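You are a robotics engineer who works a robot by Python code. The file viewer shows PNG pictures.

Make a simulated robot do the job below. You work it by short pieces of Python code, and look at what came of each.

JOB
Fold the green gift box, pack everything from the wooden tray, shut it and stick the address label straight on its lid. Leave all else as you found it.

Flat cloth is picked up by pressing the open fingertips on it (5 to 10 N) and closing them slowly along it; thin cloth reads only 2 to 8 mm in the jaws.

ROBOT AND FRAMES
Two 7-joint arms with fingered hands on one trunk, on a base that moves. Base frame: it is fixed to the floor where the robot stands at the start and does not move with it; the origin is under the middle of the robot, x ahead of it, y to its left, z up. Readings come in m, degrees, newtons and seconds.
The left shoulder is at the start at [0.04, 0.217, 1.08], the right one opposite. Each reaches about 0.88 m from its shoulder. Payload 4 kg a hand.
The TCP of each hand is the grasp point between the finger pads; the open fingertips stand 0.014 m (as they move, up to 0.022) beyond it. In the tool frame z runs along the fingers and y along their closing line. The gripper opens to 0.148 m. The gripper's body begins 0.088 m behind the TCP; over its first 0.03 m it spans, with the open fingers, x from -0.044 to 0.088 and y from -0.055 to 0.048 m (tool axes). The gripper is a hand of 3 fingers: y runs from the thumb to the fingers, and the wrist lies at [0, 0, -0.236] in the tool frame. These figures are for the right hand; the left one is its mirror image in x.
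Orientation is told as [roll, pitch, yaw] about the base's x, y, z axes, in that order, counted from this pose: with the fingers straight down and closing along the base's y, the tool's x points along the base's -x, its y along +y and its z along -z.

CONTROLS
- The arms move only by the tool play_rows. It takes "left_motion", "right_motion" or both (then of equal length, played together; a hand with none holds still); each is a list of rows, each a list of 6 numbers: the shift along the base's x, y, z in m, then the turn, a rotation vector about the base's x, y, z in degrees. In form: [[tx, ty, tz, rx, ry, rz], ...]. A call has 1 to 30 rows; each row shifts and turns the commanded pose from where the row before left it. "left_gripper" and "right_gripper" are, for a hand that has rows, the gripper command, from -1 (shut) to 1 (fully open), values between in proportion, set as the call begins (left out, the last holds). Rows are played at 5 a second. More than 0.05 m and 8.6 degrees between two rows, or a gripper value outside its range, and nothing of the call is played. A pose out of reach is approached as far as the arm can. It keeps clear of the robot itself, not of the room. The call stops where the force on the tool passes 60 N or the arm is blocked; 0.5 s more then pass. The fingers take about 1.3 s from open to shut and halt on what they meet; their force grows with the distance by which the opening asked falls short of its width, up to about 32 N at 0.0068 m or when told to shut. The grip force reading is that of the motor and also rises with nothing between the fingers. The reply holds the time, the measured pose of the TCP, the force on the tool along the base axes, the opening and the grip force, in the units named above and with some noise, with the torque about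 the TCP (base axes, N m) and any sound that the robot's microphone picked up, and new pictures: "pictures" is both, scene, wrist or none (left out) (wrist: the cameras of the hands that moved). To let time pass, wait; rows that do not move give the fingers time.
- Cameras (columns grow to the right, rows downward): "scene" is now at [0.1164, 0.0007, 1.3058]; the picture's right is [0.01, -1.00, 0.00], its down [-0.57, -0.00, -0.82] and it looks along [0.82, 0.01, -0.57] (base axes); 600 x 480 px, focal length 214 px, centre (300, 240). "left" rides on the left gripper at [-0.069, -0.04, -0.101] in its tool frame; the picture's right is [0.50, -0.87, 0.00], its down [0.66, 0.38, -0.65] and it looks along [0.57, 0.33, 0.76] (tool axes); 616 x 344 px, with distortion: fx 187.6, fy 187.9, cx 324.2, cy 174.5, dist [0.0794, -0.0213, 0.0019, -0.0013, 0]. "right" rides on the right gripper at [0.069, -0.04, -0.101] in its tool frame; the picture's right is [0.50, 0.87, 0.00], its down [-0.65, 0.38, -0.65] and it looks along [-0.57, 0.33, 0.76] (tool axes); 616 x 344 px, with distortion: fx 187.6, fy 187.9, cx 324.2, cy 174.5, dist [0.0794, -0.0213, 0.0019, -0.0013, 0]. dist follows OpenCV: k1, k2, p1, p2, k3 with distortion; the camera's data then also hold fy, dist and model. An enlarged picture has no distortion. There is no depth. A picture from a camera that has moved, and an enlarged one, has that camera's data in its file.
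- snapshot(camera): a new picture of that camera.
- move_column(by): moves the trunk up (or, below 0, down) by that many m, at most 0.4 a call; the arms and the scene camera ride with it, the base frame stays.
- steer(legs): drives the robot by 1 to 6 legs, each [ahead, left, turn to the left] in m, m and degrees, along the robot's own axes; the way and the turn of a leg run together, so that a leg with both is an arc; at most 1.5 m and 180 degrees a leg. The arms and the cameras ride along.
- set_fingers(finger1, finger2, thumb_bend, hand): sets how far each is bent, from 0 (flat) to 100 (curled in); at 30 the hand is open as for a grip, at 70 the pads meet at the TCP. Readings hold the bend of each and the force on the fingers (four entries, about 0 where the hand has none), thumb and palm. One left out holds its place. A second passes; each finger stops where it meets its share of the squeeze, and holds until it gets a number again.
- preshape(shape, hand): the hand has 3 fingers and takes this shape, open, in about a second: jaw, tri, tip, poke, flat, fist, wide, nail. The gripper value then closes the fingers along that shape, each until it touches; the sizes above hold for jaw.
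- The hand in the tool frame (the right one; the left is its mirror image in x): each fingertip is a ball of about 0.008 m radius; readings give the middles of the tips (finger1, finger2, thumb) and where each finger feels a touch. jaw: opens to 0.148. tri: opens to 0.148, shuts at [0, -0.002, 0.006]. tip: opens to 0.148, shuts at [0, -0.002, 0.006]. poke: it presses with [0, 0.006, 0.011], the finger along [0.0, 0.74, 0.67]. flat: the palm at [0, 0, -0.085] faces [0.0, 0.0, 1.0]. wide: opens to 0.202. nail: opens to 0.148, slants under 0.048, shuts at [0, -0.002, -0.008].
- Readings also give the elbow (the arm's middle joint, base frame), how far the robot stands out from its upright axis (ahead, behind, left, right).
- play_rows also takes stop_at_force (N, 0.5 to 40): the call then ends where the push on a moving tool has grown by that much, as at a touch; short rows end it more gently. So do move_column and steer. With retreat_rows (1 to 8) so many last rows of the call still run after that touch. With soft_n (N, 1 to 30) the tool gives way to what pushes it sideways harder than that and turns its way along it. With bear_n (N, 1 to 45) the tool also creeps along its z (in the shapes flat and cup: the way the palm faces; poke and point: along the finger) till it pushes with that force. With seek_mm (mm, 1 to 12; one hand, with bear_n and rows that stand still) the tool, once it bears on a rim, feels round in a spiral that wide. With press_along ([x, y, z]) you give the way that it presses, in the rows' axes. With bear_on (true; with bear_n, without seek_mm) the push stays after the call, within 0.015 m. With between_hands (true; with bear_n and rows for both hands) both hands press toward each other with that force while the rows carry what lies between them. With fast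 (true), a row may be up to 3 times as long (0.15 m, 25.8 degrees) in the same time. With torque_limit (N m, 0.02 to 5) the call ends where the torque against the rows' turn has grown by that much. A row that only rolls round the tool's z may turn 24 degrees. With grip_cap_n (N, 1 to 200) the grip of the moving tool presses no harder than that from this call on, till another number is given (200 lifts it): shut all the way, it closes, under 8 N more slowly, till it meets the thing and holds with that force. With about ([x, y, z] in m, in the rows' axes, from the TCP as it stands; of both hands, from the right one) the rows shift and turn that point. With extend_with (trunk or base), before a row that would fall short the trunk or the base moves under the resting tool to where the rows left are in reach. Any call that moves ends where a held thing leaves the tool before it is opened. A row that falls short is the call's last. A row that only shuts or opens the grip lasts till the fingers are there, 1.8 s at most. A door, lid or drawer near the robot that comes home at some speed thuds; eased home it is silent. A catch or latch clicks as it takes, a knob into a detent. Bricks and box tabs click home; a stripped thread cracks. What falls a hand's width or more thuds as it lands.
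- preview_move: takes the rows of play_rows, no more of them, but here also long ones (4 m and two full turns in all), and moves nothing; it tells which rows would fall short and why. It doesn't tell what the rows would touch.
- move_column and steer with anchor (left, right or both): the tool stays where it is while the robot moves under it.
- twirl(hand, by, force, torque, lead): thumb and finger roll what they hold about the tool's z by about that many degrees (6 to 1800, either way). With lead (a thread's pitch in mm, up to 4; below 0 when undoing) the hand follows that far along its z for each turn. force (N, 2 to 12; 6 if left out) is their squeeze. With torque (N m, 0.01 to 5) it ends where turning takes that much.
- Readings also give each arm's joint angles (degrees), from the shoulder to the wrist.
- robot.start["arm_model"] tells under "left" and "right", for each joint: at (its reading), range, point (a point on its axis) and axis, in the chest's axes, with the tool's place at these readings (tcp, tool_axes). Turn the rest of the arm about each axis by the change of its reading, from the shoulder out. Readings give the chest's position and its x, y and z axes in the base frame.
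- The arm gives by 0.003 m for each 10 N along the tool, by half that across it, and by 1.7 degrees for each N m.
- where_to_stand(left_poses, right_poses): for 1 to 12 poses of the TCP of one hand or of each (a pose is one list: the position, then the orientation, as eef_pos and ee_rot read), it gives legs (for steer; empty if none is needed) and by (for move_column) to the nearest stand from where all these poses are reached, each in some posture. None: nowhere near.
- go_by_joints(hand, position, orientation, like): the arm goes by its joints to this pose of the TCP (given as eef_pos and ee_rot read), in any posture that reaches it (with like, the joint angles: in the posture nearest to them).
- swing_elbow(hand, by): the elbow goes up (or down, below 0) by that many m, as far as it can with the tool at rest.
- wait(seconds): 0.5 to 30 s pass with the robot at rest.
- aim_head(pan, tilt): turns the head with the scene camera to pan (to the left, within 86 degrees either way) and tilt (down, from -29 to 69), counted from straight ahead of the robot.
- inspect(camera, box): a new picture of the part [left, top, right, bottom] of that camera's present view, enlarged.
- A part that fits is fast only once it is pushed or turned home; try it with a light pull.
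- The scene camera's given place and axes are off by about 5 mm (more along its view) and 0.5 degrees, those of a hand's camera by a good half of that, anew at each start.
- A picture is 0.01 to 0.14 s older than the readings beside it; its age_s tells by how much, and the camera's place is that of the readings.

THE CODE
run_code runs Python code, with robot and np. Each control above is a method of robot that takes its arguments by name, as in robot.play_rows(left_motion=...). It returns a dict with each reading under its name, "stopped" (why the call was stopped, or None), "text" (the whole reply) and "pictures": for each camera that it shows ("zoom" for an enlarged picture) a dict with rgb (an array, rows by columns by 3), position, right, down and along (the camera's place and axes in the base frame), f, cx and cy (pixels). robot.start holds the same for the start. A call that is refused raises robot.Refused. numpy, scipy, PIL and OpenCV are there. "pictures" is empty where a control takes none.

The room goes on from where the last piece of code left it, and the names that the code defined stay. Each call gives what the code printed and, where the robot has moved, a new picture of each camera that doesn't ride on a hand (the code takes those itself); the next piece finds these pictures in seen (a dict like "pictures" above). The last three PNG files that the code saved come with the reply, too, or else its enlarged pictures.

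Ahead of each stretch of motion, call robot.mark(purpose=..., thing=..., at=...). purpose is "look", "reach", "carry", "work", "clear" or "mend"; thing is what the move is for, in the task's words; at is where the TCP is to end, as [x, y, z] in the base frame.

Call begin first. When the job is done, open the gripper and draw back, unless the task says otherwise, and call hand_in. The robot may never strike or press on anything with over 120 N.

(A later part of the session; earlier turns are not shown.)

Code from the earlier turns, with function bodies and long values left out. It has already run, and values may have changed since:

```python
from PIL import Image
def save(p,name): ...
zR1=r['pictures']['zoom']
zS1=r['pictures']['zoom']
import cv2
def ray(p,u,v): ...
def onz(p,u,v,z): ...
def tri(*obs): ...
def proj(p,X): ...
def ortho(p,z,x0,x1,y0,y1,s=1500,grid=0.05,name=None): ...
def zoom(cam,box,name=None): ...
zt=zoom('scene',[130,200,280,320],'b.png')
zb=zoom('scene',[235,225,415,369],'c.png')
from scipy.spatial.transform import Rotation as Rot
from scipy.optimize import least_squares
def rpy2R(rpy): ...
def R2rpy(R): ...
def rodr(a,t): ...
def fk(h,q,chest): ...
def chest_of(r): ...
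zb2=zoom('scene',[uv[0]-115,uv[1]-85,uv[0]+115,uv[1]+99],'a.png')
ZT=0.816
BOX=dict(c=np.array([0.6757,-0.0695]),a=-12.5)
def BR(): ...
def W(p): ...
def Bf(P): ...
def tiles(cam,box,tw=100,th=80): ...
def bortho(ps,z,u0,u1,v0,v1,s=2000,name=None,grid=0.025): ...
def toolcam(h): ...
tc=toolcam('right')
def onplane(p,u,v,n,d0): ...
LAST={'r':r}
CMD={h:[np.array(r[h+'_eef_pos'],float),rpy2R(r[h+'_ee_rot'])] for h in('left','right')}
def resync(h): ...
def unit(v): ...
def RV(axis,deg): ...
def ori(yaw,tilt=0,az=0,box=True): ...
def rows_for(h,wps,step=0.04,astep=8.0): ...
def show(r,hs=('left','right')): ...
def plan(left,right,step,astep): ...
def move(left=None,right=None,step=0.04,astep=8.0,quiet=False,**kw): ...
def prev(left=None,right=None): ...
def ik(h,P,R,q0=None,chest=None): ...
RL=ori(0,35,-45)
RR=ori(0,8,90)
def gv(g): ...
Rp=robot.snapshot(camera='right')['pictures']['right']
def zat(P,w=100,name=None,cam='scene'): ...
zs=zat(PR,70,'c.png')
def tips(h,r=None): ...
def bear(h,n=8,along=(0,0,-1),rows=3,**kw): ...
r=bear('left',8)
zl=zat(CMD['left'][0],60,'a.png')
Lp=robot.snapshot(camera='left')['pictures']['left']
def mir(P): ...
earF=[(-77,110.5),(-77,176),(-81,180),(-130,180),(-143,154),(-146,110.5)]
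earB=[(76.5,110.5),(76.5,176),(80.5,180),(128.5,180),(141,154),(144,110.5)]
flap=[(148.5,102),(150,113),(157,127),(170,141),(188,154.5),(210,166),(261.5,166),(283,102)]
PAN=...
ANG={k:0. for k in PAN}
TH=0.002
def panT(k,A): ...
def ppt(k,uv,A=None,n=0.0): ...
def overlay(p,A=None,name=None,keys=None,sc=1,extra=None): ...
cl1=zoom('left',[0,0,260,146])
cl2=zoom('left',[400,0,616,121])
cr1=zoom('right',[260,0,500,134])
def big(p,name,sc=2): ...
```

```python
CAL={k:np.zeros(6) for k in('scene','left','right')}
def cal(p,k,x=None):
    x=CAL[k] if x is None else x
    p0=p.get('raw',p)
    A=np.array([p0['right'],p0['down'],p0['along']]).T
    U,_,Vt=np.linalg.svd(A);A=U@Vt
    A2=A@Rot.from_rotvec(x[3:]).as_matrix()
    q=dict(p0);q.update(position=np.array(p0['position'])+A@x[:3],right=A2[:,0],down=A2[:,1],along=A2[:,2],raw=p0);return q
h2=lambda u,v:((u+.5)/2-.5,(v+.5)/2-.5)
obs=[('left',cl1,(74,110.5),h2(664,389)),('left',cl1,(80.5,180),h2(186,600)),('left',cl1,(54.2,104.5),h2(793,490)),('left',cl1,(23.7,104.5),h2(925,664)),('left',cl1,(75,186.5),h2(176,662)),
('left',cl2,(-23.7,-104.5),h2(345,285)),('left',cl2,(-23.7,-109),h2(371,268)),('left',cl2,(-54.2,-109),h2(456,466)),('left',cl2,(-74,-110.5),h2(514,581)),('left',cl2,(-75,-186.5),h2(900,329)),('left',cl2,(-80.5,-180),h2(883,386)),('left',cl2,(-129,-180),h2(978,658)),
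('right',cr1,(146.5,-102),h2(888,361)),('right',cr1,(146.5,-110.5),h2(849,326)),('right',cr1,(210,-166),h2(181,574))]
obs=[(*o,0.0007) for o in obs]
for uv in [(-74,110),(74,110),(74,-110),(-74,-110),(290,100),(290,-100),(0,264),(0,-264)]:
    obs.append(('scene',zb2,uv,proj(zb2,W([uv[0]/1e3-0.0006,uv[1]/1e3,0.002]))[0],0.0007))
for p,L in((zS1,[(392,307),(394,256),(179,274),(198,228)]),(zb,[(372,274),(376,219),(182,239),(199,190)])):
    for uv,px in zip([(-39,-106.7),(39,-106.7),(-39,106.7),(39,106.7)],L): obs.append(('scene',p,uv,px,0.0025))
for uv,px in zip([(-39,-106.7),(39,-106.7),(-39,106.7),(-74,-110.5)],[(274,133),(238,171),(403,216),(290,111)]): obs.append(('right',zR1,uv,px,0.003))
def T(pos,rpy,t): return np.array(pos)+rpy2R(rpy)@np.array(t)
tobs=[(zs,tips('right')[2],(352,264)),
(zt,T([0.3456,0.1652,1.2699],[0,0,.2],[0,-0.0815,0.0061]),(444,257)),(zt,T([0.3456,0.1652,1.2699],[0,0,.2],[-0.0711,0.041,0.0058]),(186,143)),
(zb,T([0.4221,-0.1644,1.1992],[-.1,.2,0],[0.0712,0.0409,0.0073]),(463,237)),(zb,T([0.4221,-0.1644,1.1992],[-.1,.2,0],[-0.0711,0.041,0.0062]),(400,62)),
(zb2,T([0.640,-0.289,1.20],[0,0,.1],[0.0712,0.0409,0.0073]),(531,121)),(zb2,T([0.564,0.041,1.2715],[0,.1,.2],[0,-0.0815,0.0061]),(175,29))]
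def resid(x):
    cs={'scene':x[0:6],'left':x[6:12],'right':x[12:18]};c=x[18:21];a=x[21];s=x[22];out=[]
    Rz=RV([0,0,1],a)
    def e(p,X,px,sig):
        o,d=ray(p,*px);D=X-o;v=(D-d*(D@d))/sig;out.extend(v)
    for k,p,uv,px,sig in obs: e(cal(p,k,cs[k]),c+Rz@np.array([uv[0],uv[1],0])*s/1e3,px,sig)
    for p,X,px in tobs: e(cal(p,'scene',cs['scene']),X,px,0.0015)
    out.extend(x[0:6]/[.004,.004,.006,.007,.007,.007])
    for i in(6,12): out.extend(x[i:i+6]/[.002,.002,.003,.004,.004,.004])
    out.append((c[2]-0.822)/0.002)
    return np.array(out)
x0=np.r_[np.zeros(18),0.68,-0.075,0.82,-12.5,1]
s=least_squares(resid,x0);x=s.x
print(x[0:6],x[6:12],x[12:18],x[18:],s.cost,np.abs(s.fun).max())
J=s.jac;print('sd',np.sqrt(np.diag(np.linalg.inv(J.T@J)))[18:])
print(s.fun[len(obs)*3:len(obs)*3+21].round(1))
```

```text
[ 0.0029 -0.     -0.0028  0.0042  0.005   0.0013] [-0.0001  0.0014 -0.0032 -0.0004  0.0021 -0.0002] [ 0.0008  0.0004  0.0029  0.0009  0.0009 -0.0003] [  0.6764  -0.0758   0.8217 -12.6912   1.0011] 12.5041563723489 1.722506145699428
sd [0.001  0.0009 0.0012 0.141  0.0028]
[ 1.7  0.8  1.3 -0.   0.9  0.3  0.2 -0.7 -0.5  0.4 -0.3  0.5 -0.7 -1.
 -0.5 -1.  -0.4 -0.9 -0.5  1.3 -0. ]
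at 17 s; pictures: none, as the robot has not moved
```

```python
CAL.update(scene=x[0:6].copy(),left=x[6:12].copy(),right=x[12:18].copy())
ZT=0.820;BOX.update(c=np.array([0.6764,-0.0758]),a=-12.65)
def snap(cam,name=None):
    p=cal(robot.snapshot(camera=cam)['pictures'][cam],cam)
    if name: save(p,name)
    return p
def zoom(cam,box,name=None):
    p=cal(robot.inspect(camera=cam,box=[int(round(b)) for b in box])['pictures']['zoom'],cam)
    if name: save(p,name)
    return p
def zat(P,w=100,name=None,cam='scene'):
    p=snap(cam);uv=proj(p,P)[0];Hh,Ww=p['rgb'].shape[:2];h=w*Hh/Ww
    u0=np.clip(uv[0]-w/2,0,Ww-w);v0=np.clip(uv[1]-h/2,0,Hh-h)
    return zoom(cam,[u0,v0,u0+w,v0+h],name)
def tipto(h,i,pb,R,tip=None):
    """TCP pose that puts fingertip i at box point pb"""
    t=np.array(LAST['r'][h+'_fingertips'][i] if tip is None else tip)
    return W(pb)-R@t
P1=tipto('right',2,[0.232,-0.181,0.016],RR);P2=tipto('right',2,[0.232,-0.181,0.004],RR)
robot.mark(purpose='reach',thing='edge of the lid of the green gift box',at=P2.round(3).tolist())
r=move(right=[(P1,RR,2),(P2,RR,6)],stop_at_force=2.5)
print(Bf(tips('right'))*1000)
zs=zat(CMD['right'][0],50,'a.png')
zr=zoom('right',[200,90,360,180],'b.png')
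```

```text
t 19.8 stopped: stopped in row 8 (right hand): the force on the tool changed by as much as was asked; the commanded pose now lies on the row's line, as far along as the tool got
  > right joints allow a turn about the tool's z of: [80.0, -270.0]
  > stopped in row 8 (right hand): the force on the tool changed by as much as was asked; the commanded pose now lies on the row's line, as far along as the tool got
right box mm [ 230.3 -150.3    3.1] W [ 0.8682 -0.2729  0.8231] err [0. 0. 0.] rot [7.9, 0.2, -12.3] F(box) [ 0.4  0.4 -0.1] gap 0.0409 gf 0.0 ff [0.0, 0.0, 0.0, 0.1, 0.8, 0.1]
   q [69.8, 13.4, -77.9, 39.5, -127.7, 88.7, 100.8] elbow [0.6012, -0.3982, 1.1204]
[[ 204.8639 -137.4166   13.1772]
 [ 254.9607 -136.6428   13.2691]
 [ 230.7028 -180.0936    6.7403]]
at 20 s; pictures: scene, a.png, b.png
```

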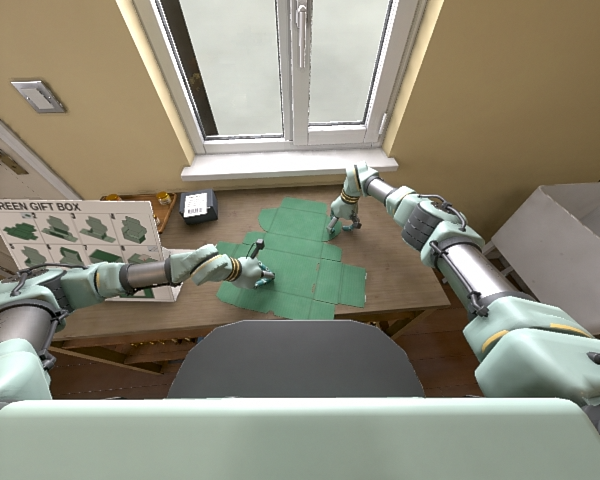

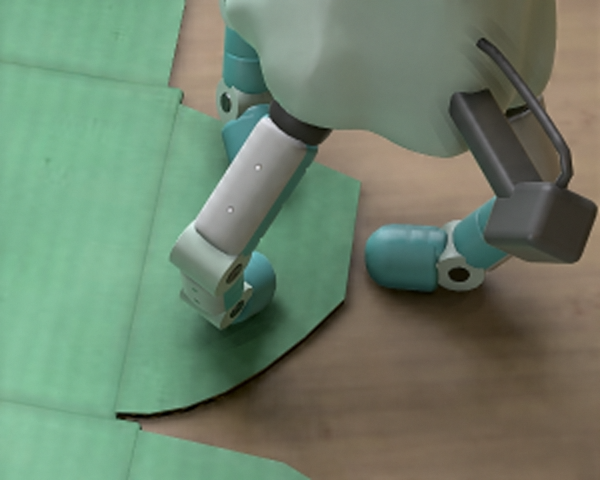

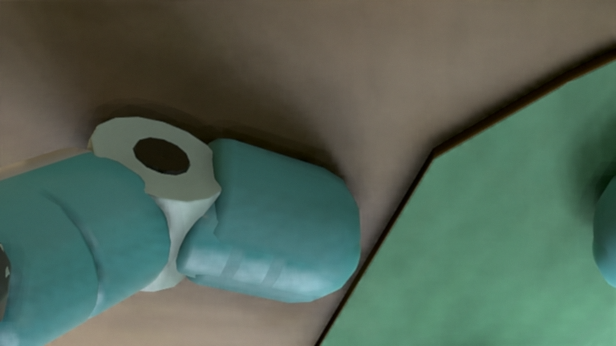

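```python
robot.mark(purpose='work',thing='get under the lid of the green gift box',at=(CMD['right'][0]+BR()@[0,0.015,0]).round(3).tolist())
r=move(right=[(CMD['right'][0]+BR()@[0,0.014,0],RR,6)],bear_n=2.5,press_along=[0,0,-1])
print(Bf(tips('right'))*1000, r['right_fingertips'], r['left_wrist_force'])
zs=zat(CMD['right'][0],60,'a.png')
zr=zoom('right',[200,60,440,194],'b.png')
overlay(zs,name='c.png')
```

```text
t 21.6 stopped: None
  > right joints allow a turn about the tool's z of: [80.0, -270.0]
right box mm [ 232.1 -137.5    5.5] W [ 0.8728 -0.2608  0.8255] err [0. 0. 0.] rot [7.6, -0.1, -12.6] F(box) [ 1.5 -3.8  2.8] gap 0.0418 gf 0.0 ff [0.1, 0.0, 0.0, 0.0, 4.5, 0.1]
   q [70.3, 10.9, -78.0, 36.0, -127.6, 88.4, 100.0] elbow [0.6037, -0.3815, 1.1233]
[[ 206.7179 -124.4178   15.3758]
 [ 256.817  -123.9049   15.7276]
 [ 231.8671 -168.5776    9.3227]] [[0.0254, 0.0143, -0.0081], [-0.0247, 0.0148, -0.0083], [0.0003, -0.0303, -0.0079]] [-1.3, 2.2, 8.3]
at 22 s; pictures: scene, a.png, b.png, c.png
```

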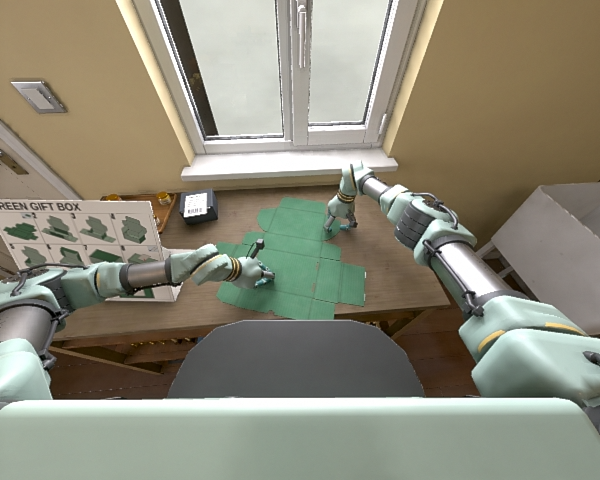

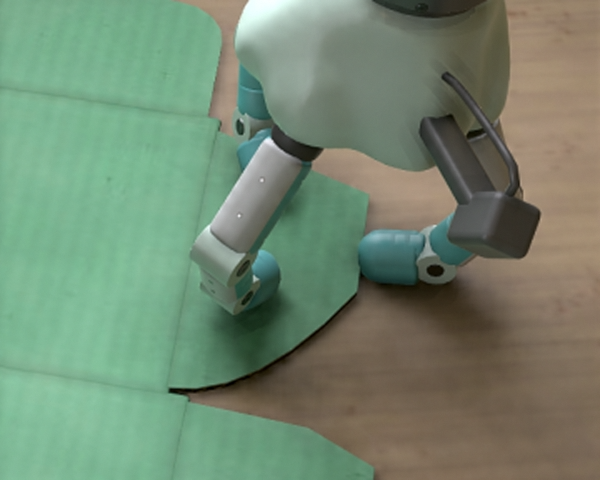

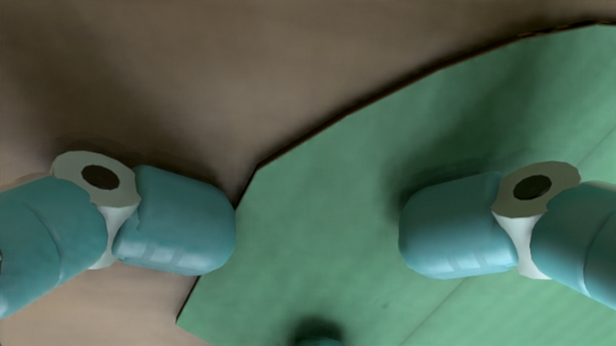

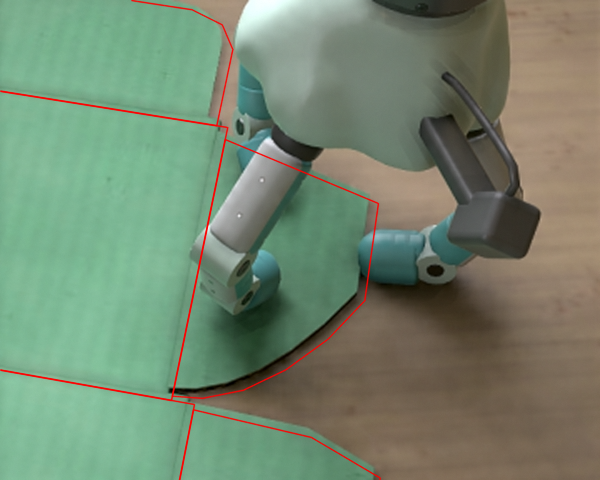

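```python
robot.mark(purpose='work',thing='lift the lid of the green gift box',at=(CMD['right'][0]+[0,0,0.01]).round(3).tolist())
r=move(right=[(CMD['right'][0]+BR()@[0,0.001,0.010],RR,5)])
print(Bf(tips('right'))*1000, r['right_fingertips'], r['left_wrist_force'])
zs=zat(CMD['right'][0],60,'a.png')
zr=zoom('right',[200,60,440,194],'b.png')
```

```text
t 23.0 stopped: None
  > right joints allow a turn about the tool's z of: [80.0, -270.0]
right box mm [ 230.3 -134.1   11.8] W [ 0.8717 -0.2571  0.8318] err [-1.3  2.7 -3.7] rot [8.4, -0.2, -12.3] F(box) [0.1 0.4 0.6] gap 0.0408 gf 0.1 ff [0.0, 0.0, 0.0, 0.0, 0.0, 0.0]
   q [70.5, 12.3, -77.9, 39.8, -127.7, 88.9, 102.0] elbow [0.606, -0.3895, 1.1269]
[[ 204.7492 -121.3217   21.8134]
 [ 254.8442 -120.5503   22.2591]
 [ 230.926  -162.9942   15.6256]] [[0.0254, 0.0143, -0.0081], [-0.0247, 0.0148, -0.0083], [-0.0005, -0.028, -0.008]] [0.2, 0.5, 7.8]
at 23 s; pictures: scene, a.png, b.png
```

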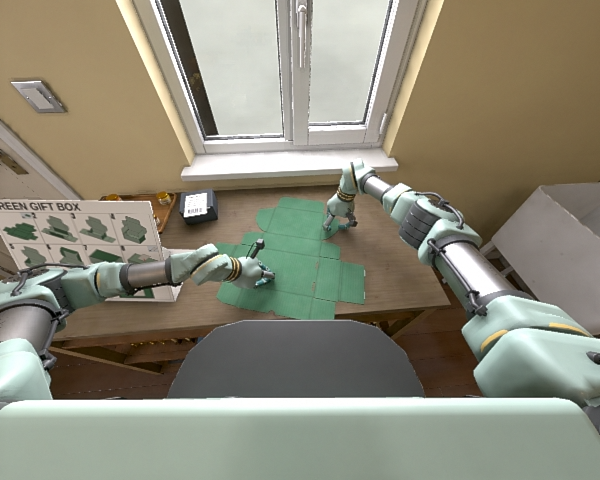

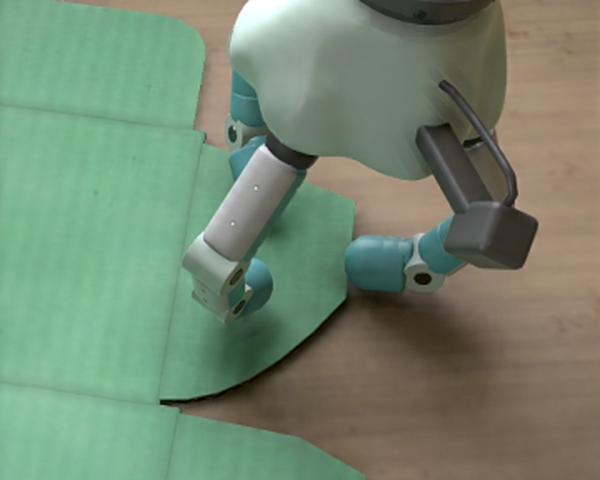

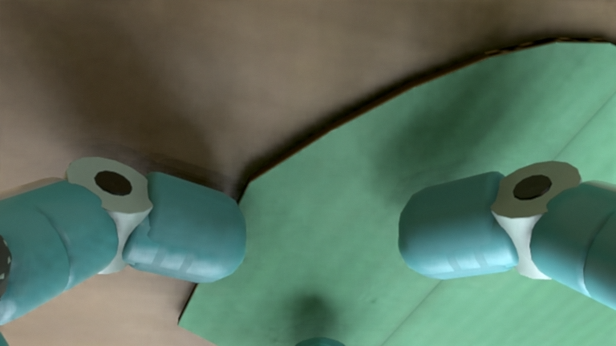

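```python
X,e=tri((zs,346,298),(zr,250,181));print(Bf(X)*1000,e)
X,e=tri((zs,355,202),(zr,180,322));print(Bf(X)*1000,e)
print(Bf(onz(zs,346,298,ZT+.002))*1000,Bf(onz(zr,250,181,ZT+.002))*1000,Bf(onz(zs,355,202,ZT+.002))*1000,Bf(onz(zr,180,322,ZT+.002))*1000,Bf(onz(zs,161,404,ZT+.002))*1000)
zr2=zoom('right',[240,100,340,180],'a.png')
zs2=zoom('scene',[235,190,385,310]);overlay(zs2,name='b.png',sc=2)
```

```text
[ 217.2515 -156.7957    5.5416] [0.0008, 0.0008]
[ 265.4686 -155.1849    8.0544] [0.0005, 0.0005]
[ 219.6033 -157.4202    2.    ] [ 219.8868 -155.1713    2.    ] [ 270.7606 -155.3577    2.    ] [ 272.5717 -153.2882    2.    ] [153.0065 -96.6881   2.    ]
at 23 s; pictures: a.png, b.png
```

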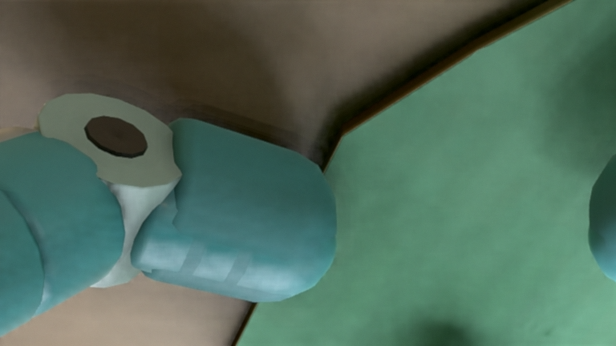

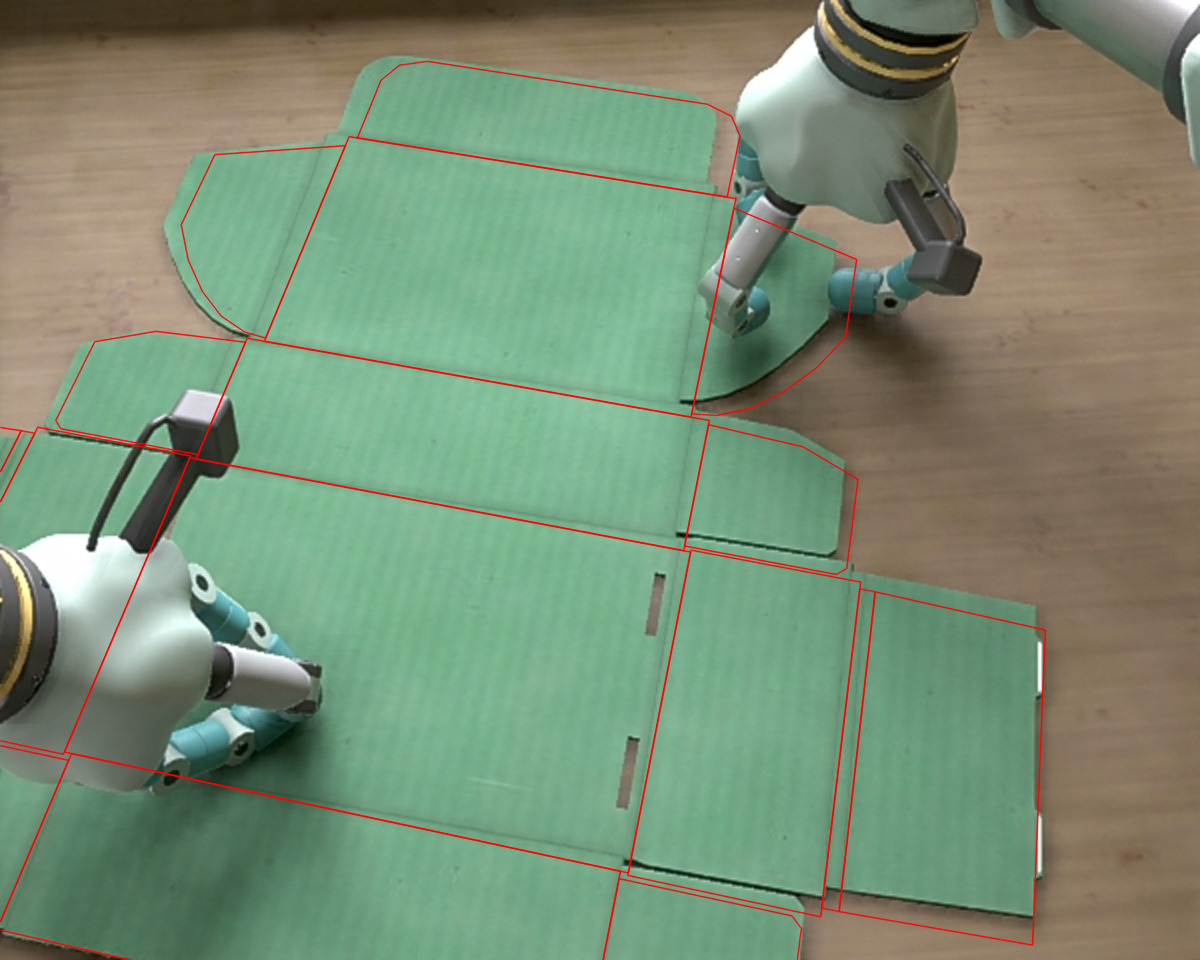

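```python
p0=CMD['right'][0].copy()
r=move(right=[(p0+BR()@[0,0.0025,0.007],RR,3),(p0+BR()@[0,0.006,0.016],RR,3)])
print(Bf(tips('right'))*1000, r['right_fingertips'], r['left_wrist_force'])
zs=zat(CMD['right'][0],60,'a.png')
zr=zoom('right',[200,60,440,194],'b.png')
zs2=zoom('scene',[235,190,385,310]);overlay(zs2,name='c.png',sc=2)
```

```text
t 24.5 stopped: None
  > right joints allow a turn about the tool's z of: [80.0, -280.0]
right box mm [ 229.7 -127.4   29.4] W [ 0.8726 -0.2504  0.8494] err [-1.7  3.6 -2.1] rot [8.4, -0.2, -12.2] F(box) [-0.3  0.4 -0.2] gap 0.0408 gf 0.0 ff [0.1, 0.0, 0.1, 0.1, 0.0, 0.0]
   q [72.0, 12.9, -78.4, 42.6, -128.0, 90.8, 103.4] elbow [0.6085, -0.3943, 1.1315]
[[ 204.1378 -114.6318   39.4134]
 [ 254.2314 -113.7729   39.8591]
 [ 229.7921 -157.1715   33.898 ]] [[0.0254, 0.0143, -0.0081], [-0.0247, 0.0148, -0.0083], [0.0001, -0.0288, -0.0088]] [0.3, 1.0, 8.8]
at 25 s; pictures: scene, a.png, b.png, c.png
```

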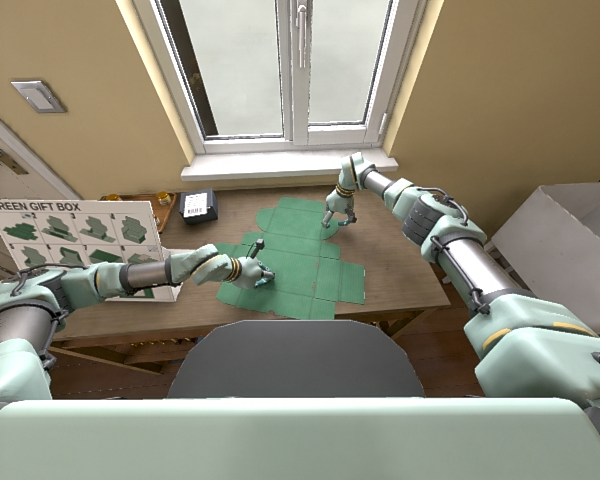

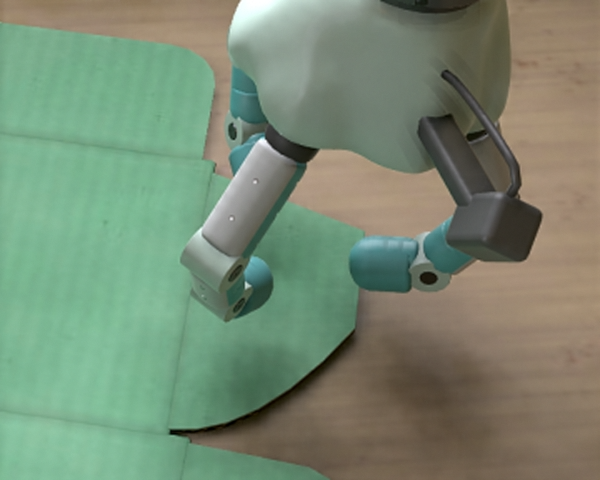

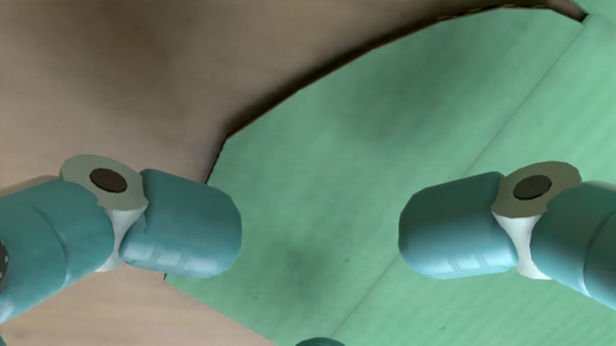

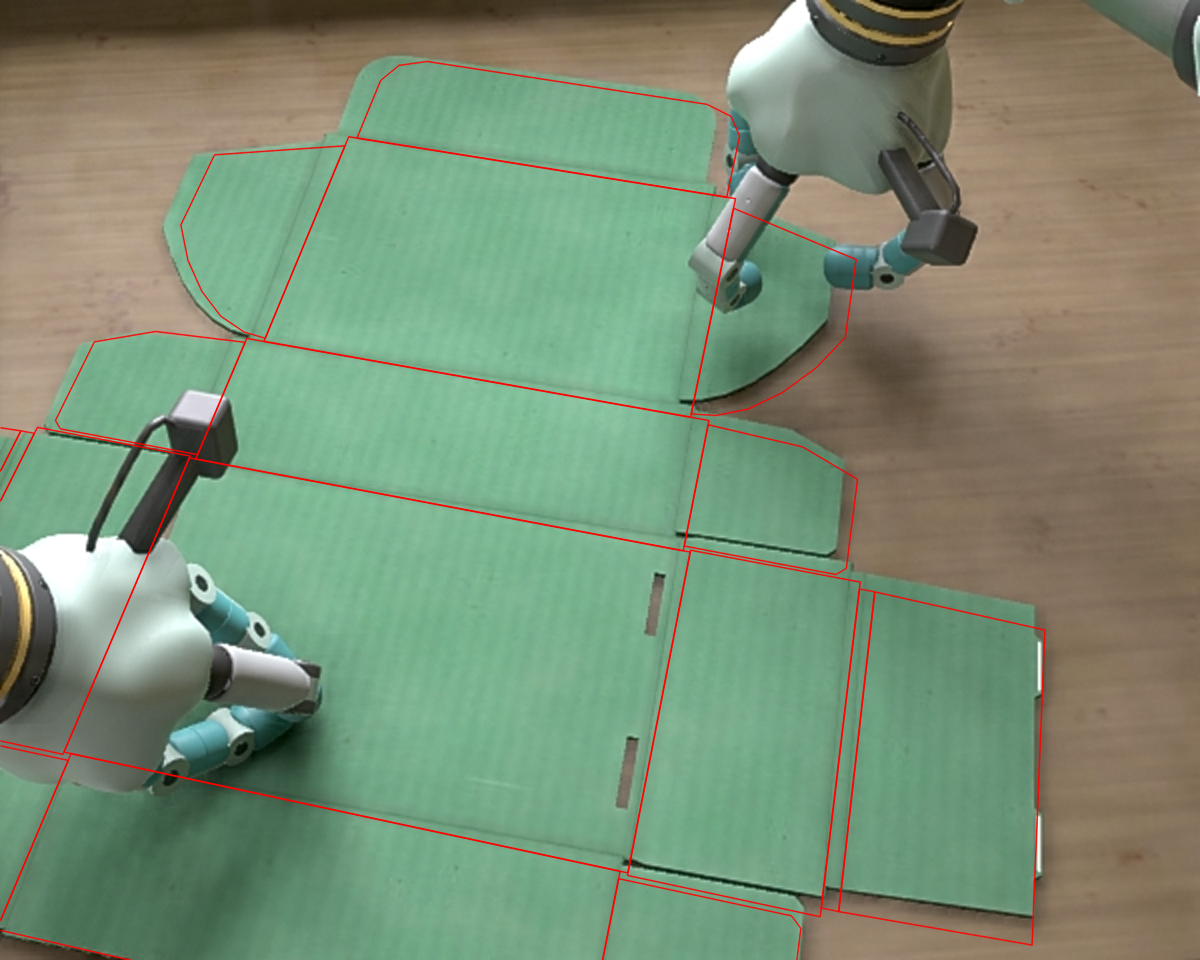

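```python
def fit(obs,free=(),pose=True,apply=True):
    """obs: (picture,panel,(u,v) mm,(px,py)[,scale])"""
    c0=BOX['c'].copy();a0=BOX['a']
    def f(x):
        if pose: BOX['c']=x[:2];BOX['a']=x[2]
        A=dict(zip(free,x[3:]));out=[]
        for o in obs:
            p,k,uv,px=o[:4];sc=o[4] if len(o)>4 else 1
            X=W(ppt(k,uv,A)[0]);oo,d=ray(p,(px[0]+.5)/sc-.5,(px[1]+.5)/sc-.5);D=X-oo;out.extend((D-d*(D@d))*1000)
        out.extend((x-x0)*np.r_[1,1,0.01,[0.003]*len(free)])
        return np.array(out)
    x0=np.r_[c0,a0,[ANG[k] for k in free]]
    s=least_squares(f,x0,x_scale=np.r_[.001,.001,1,[1]*len(free)]);f(s.x)
    print('pose',BOX['c'],round(BOX['a'],2),dict(zip(free,s.x[3:].round(1).tolist())),'res mm',np.linalg.norm(s.fun[:3*len(obs)].reshape(-1,3),axis=1).round(1))
    if apply: ANG.update(zip(free,s.x[3:]))
    else: BOX['c']=c0;BOX['a']=a0
fit([(zs2,'base',(39,-106.7),(655,604),2),(zs2,'base',(-39,-106.7),(628,772),2),(zs2,'Ri',(68.5,-264),(1035,607),2),(zs2,'Ri',(-68.5,-264),(1032,914),2),(zs2,'flL',(261.5,166),(193,157),2),(zs2,'lid',(290,-102),(716,186),2),(zs2,'lid',(146.5,-102),(681,403),2),
 (zs,'flR',(210,-166),(354,327)),(zr,'flR',(210,-166),(227,138)),(zr,'flR',(261.5,-166),(164,279)),(zr,'lid',(146.5,-102),(588,16))],free=('flR','B'))
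overlay(zs2,name='a.png',sc=2)
ANG['B']=0
RJ=ori(0,62,85)
tj=np.array([0,-0.041,0.006])
PJ=tipto('right',2,[0.228,-0.18,0.012],RJ,tj)
print(ik('right',PJ,RJ)[:2])
prev(right=[(PJ+[0,0,0.03],RJ),(PJ,RJ)])
```

```text
pose [ 0.6791 -0.0745] -10.75 {'flR': 1.9, 'B': 0.1} res mm [0.1 0.2 0.7 0.9 1.  0.9 1.7 0.4 0.7 0.3 1.1]
(array([ 51.6358,  24.5244, -40.4081,  39.7586, -94.3241,  81.4115,
        62.4957]), np.float64(5.676438006730878e-06))
every row is in reach
right fingertips at the last pose, as now bent (base frame): [[0.843, -0.272, 0.882], [0.891, -0.283, 0.887], [0.865, -0.298, 0.846]]
at 25 s; pictures: scene, a.png
```

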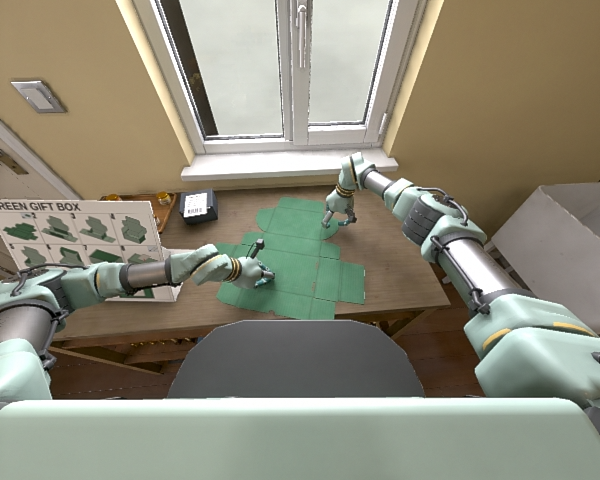

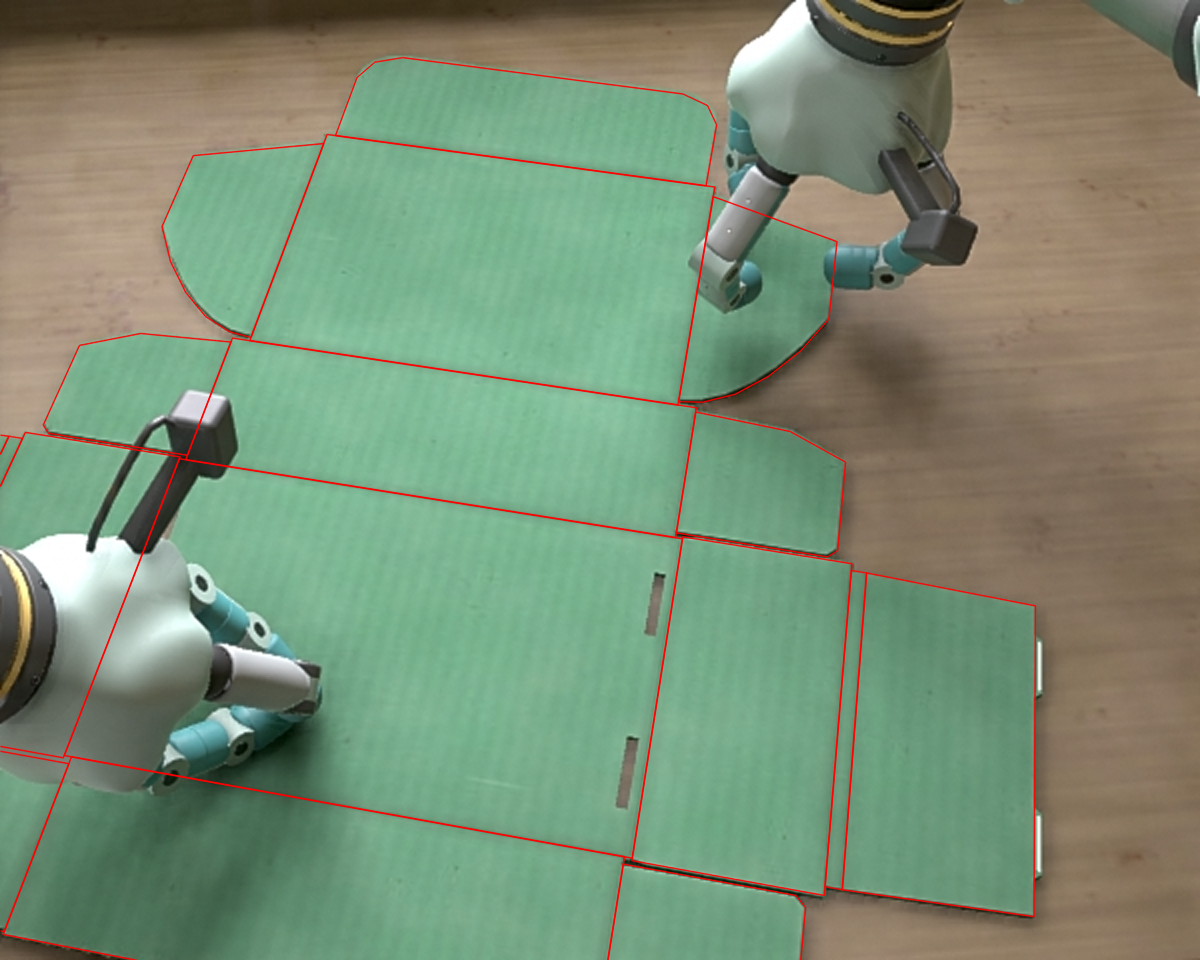

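```python
resync('right')
RR=ori(0,8,90)
P0=tipto('right',2,[0.232,-0.178,0.022],RR);P1=tipto('right',2,[0.232,-0.179,0.012],RR);P2=tipto('right',2,[0.232,-0.179,0.004],RR)
robot.mark(purpose='mend',thing='edge of the lid of the green gift box',at=P2.round(3).tolist())
r=move(right=[(P0,RR,2),(P1,RR,2),(P2,RR,5)],stop_at_force=2.5)
print(Bf(tips('right'))*1000)
zr=zoom('right',[240,100,340,180],'a.png')
```

```text
t 27.1 stopped: stopped in row 9 (right hand): the force on the tool changed by as much as was asked; the commanded pose now lies on the row's line, as far along as the tool got
  > right joints allow a turn about the tool's z of: [80.0, -260.0]
  > stopped in row 9 (right hand): the force on the tool changed by as much as was asked; the commanded pose now lies on the row's line, as far along as the tool got
right box mm [ 234.  -149.8    3.9] W [ 0.881  -0.2653  0.8239] err [0. 0. 0.] rot [8.1, 0.2, -11.1] F(box) [ 0.2 -0.1  1. ] gap 0.0414 gf 0.0 ff [0.0, 0.1, 0.0, 0.0, 0.6, 0.0]
   q [71.1, 8.0, -77.8, 27.8, -125.3, 87.8, 93.2] elbow [0.6093, -0.3639, 1.127]
[[ 208.6747 -136.5883   14.0227]
 [ 258.7772 -136.4246   14.1163]
 [ 233.1946 -179.5346    8.0472]]
at 27 s; pictures: scene, a.png
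```

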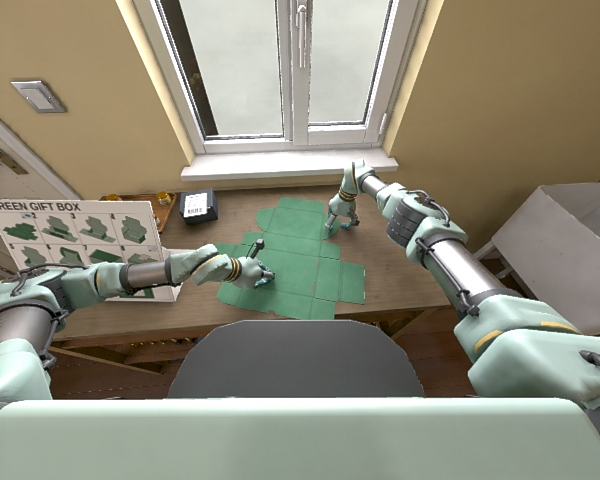

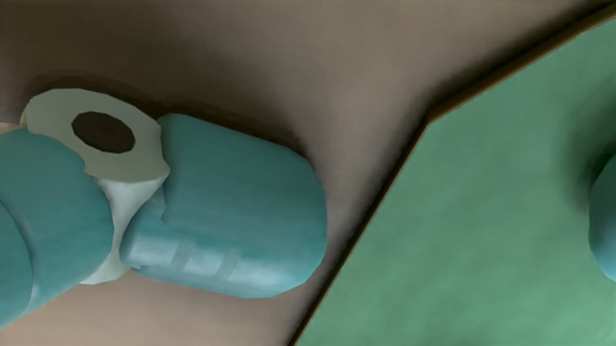

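```python
tt=np.array(LAST['r']['right_fingertips'][2]);b0=Bf(tips('right')[2])
wp=[(tipto('right',2,b0+[0,0.0085,0.0],RR,tt),RR,4)]
for f in np.linspace(0,1,11)[1:]:
    Rk=ori(0,8+30*f,90);wp.append((tipto('right',2,b0+[0,0.0085+0.0095*f,0.017*f],Rk,tt),Rk,1))
robot.mark(purpose='work',thing='lift the lid of the green gift box',at=wp[-1][0].round(3).tolist())
r=move(right=wp)
print(Bf(tips('right'))*1000, r['right_fingertips'], r['left_wrist_force'])
zs=zat(CMD['right'][0],60,'a.png')
zr=zoom('right',[200,60,440,194],'b.png')
zs2=zoom('scene',[235,190,385,310]);overlay(zs2,name='c.png',sc=2)
```

```text
t 30.6 stopped: None
  > right joints allow a turn about the tool's z of: [90.0, -250.0]
right box mm [ 234.1 -136.1   35.9] W [ 0.8837 -0.2519  0.8559] err [-0.1 -2.5 -0.4] rot [38.1, -0.2, -11.0] F(box) [ 0.4 -0.3  0. ] gap 0.041 gf 0.1 ff [0.0, 0.0, 0.0, 0.0, 0.0, 0.0]
   q [63.3, 20.0, -59.9, 40.0, -107.8, 80.7, 83.8] elbow [0.5808, -0.4412, 1.0934]
[[ 208.6869 -129.7244   51.009 ]
 [ 258.7857 -129.67     51.6498]
 [ 233.7351 -163.4856   24.3282]] [[0.0254, 0.0143, -0.0081], [-0.0247, 0.0148, -0.0083], [0.0003, -0.0287, -0.0078]] [-0.5, 0.7, 8.4]
at 31 s; pictures: scene, a.png, b.png, c.png
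```

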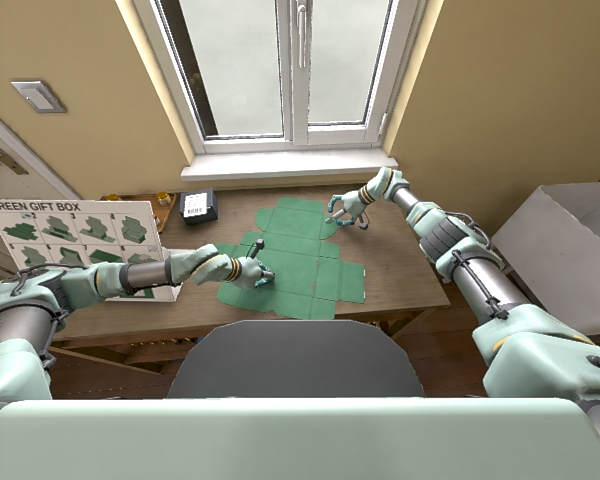

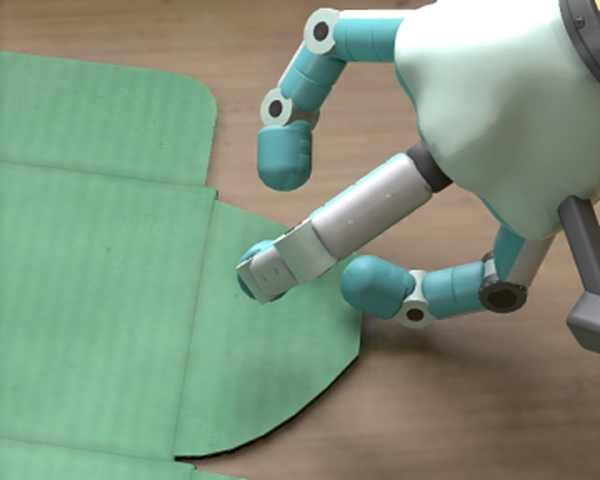

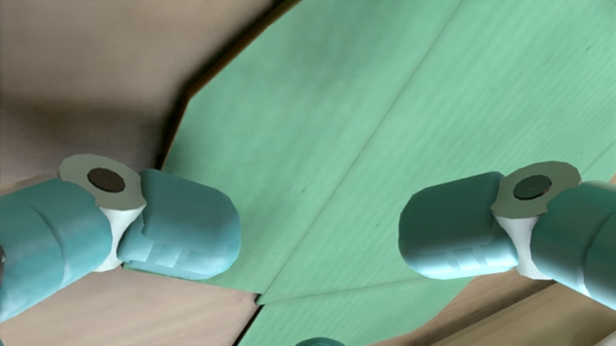

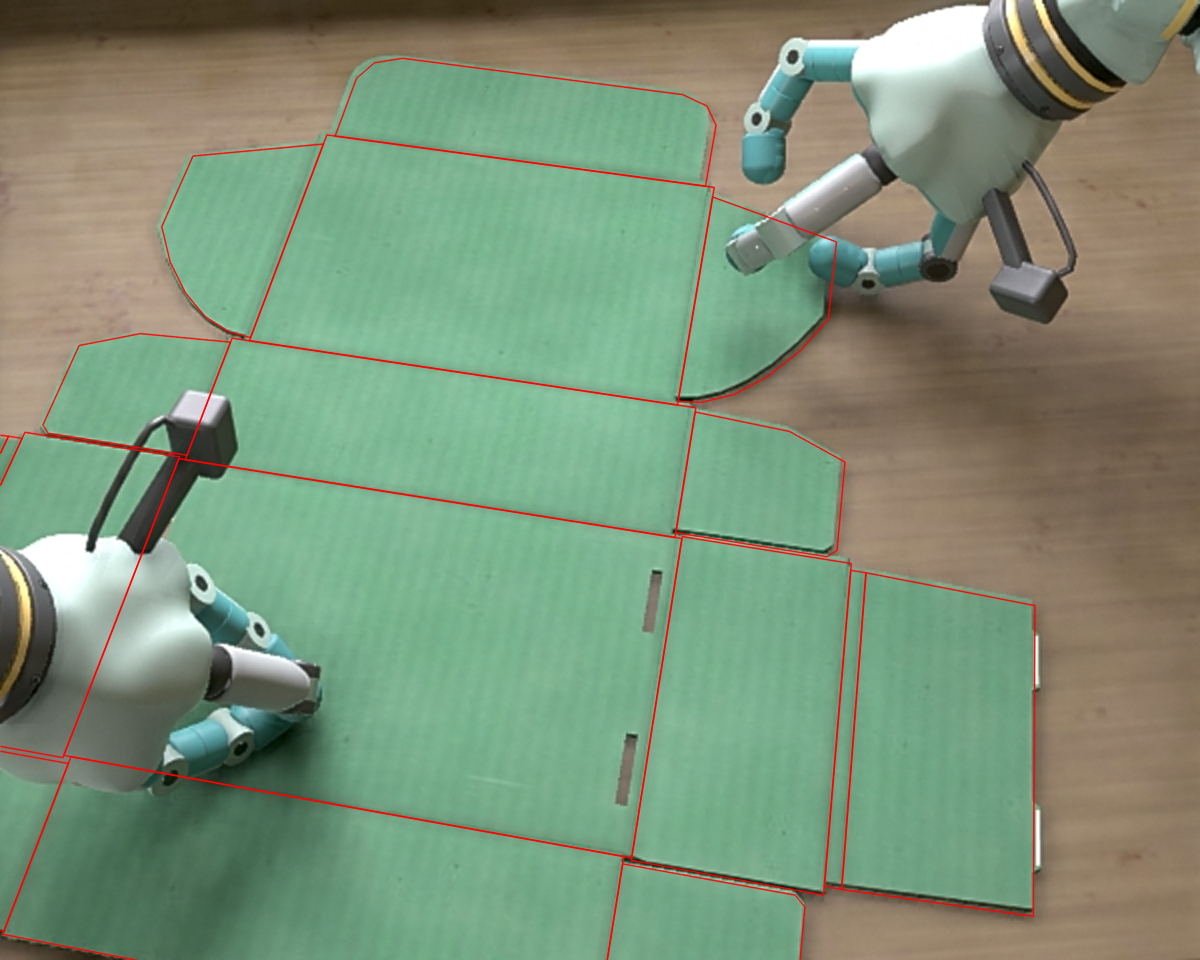

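```python
fit([(zs2,'base',(39,-106.7),(653,601),2),(zs2,'base',(-39,-106.7),(626,769),2),(zs2,'Ri',(68.5,-264),(1033,601),2),(zs2,'Ri',(-68.5,-264),(1032,908),2),(zs2,'flL',(261.5,166),(189,157),2),(zs2,'lid',(290,-102),(711,185),2),(zs2,'lid',(146.5,-102),(677,401),2),
 (zs,'flR',(210,-166),(359,352)),(zr,'flR',(210,-166),(190,98)),(zr,'flR',(261.5,-166),(124,266)),(zr,'flR',(283,-102),(259,293))],free=('flR',))
zr=zoom('right',[190,10,400,127]);overlay(zr,name='a.png',sc=2)
Rp=snap('right');overlay(Rp,name='b.png',sc=2)
zl=zoom('left',[430,0,616,104]);Lp=snap('left');overlay(Lp,name='c.png',sc=2)
```

```text
pose [ 0.6799 -0.0742] -10.46 {'flR': 2.3} res mm [0.2 0.5 0.3 0.8 0.9 0.4 1.1 0.7 1.3 1.  1.9]
at 31 s; pictures: a.png, b.png, c.png
```

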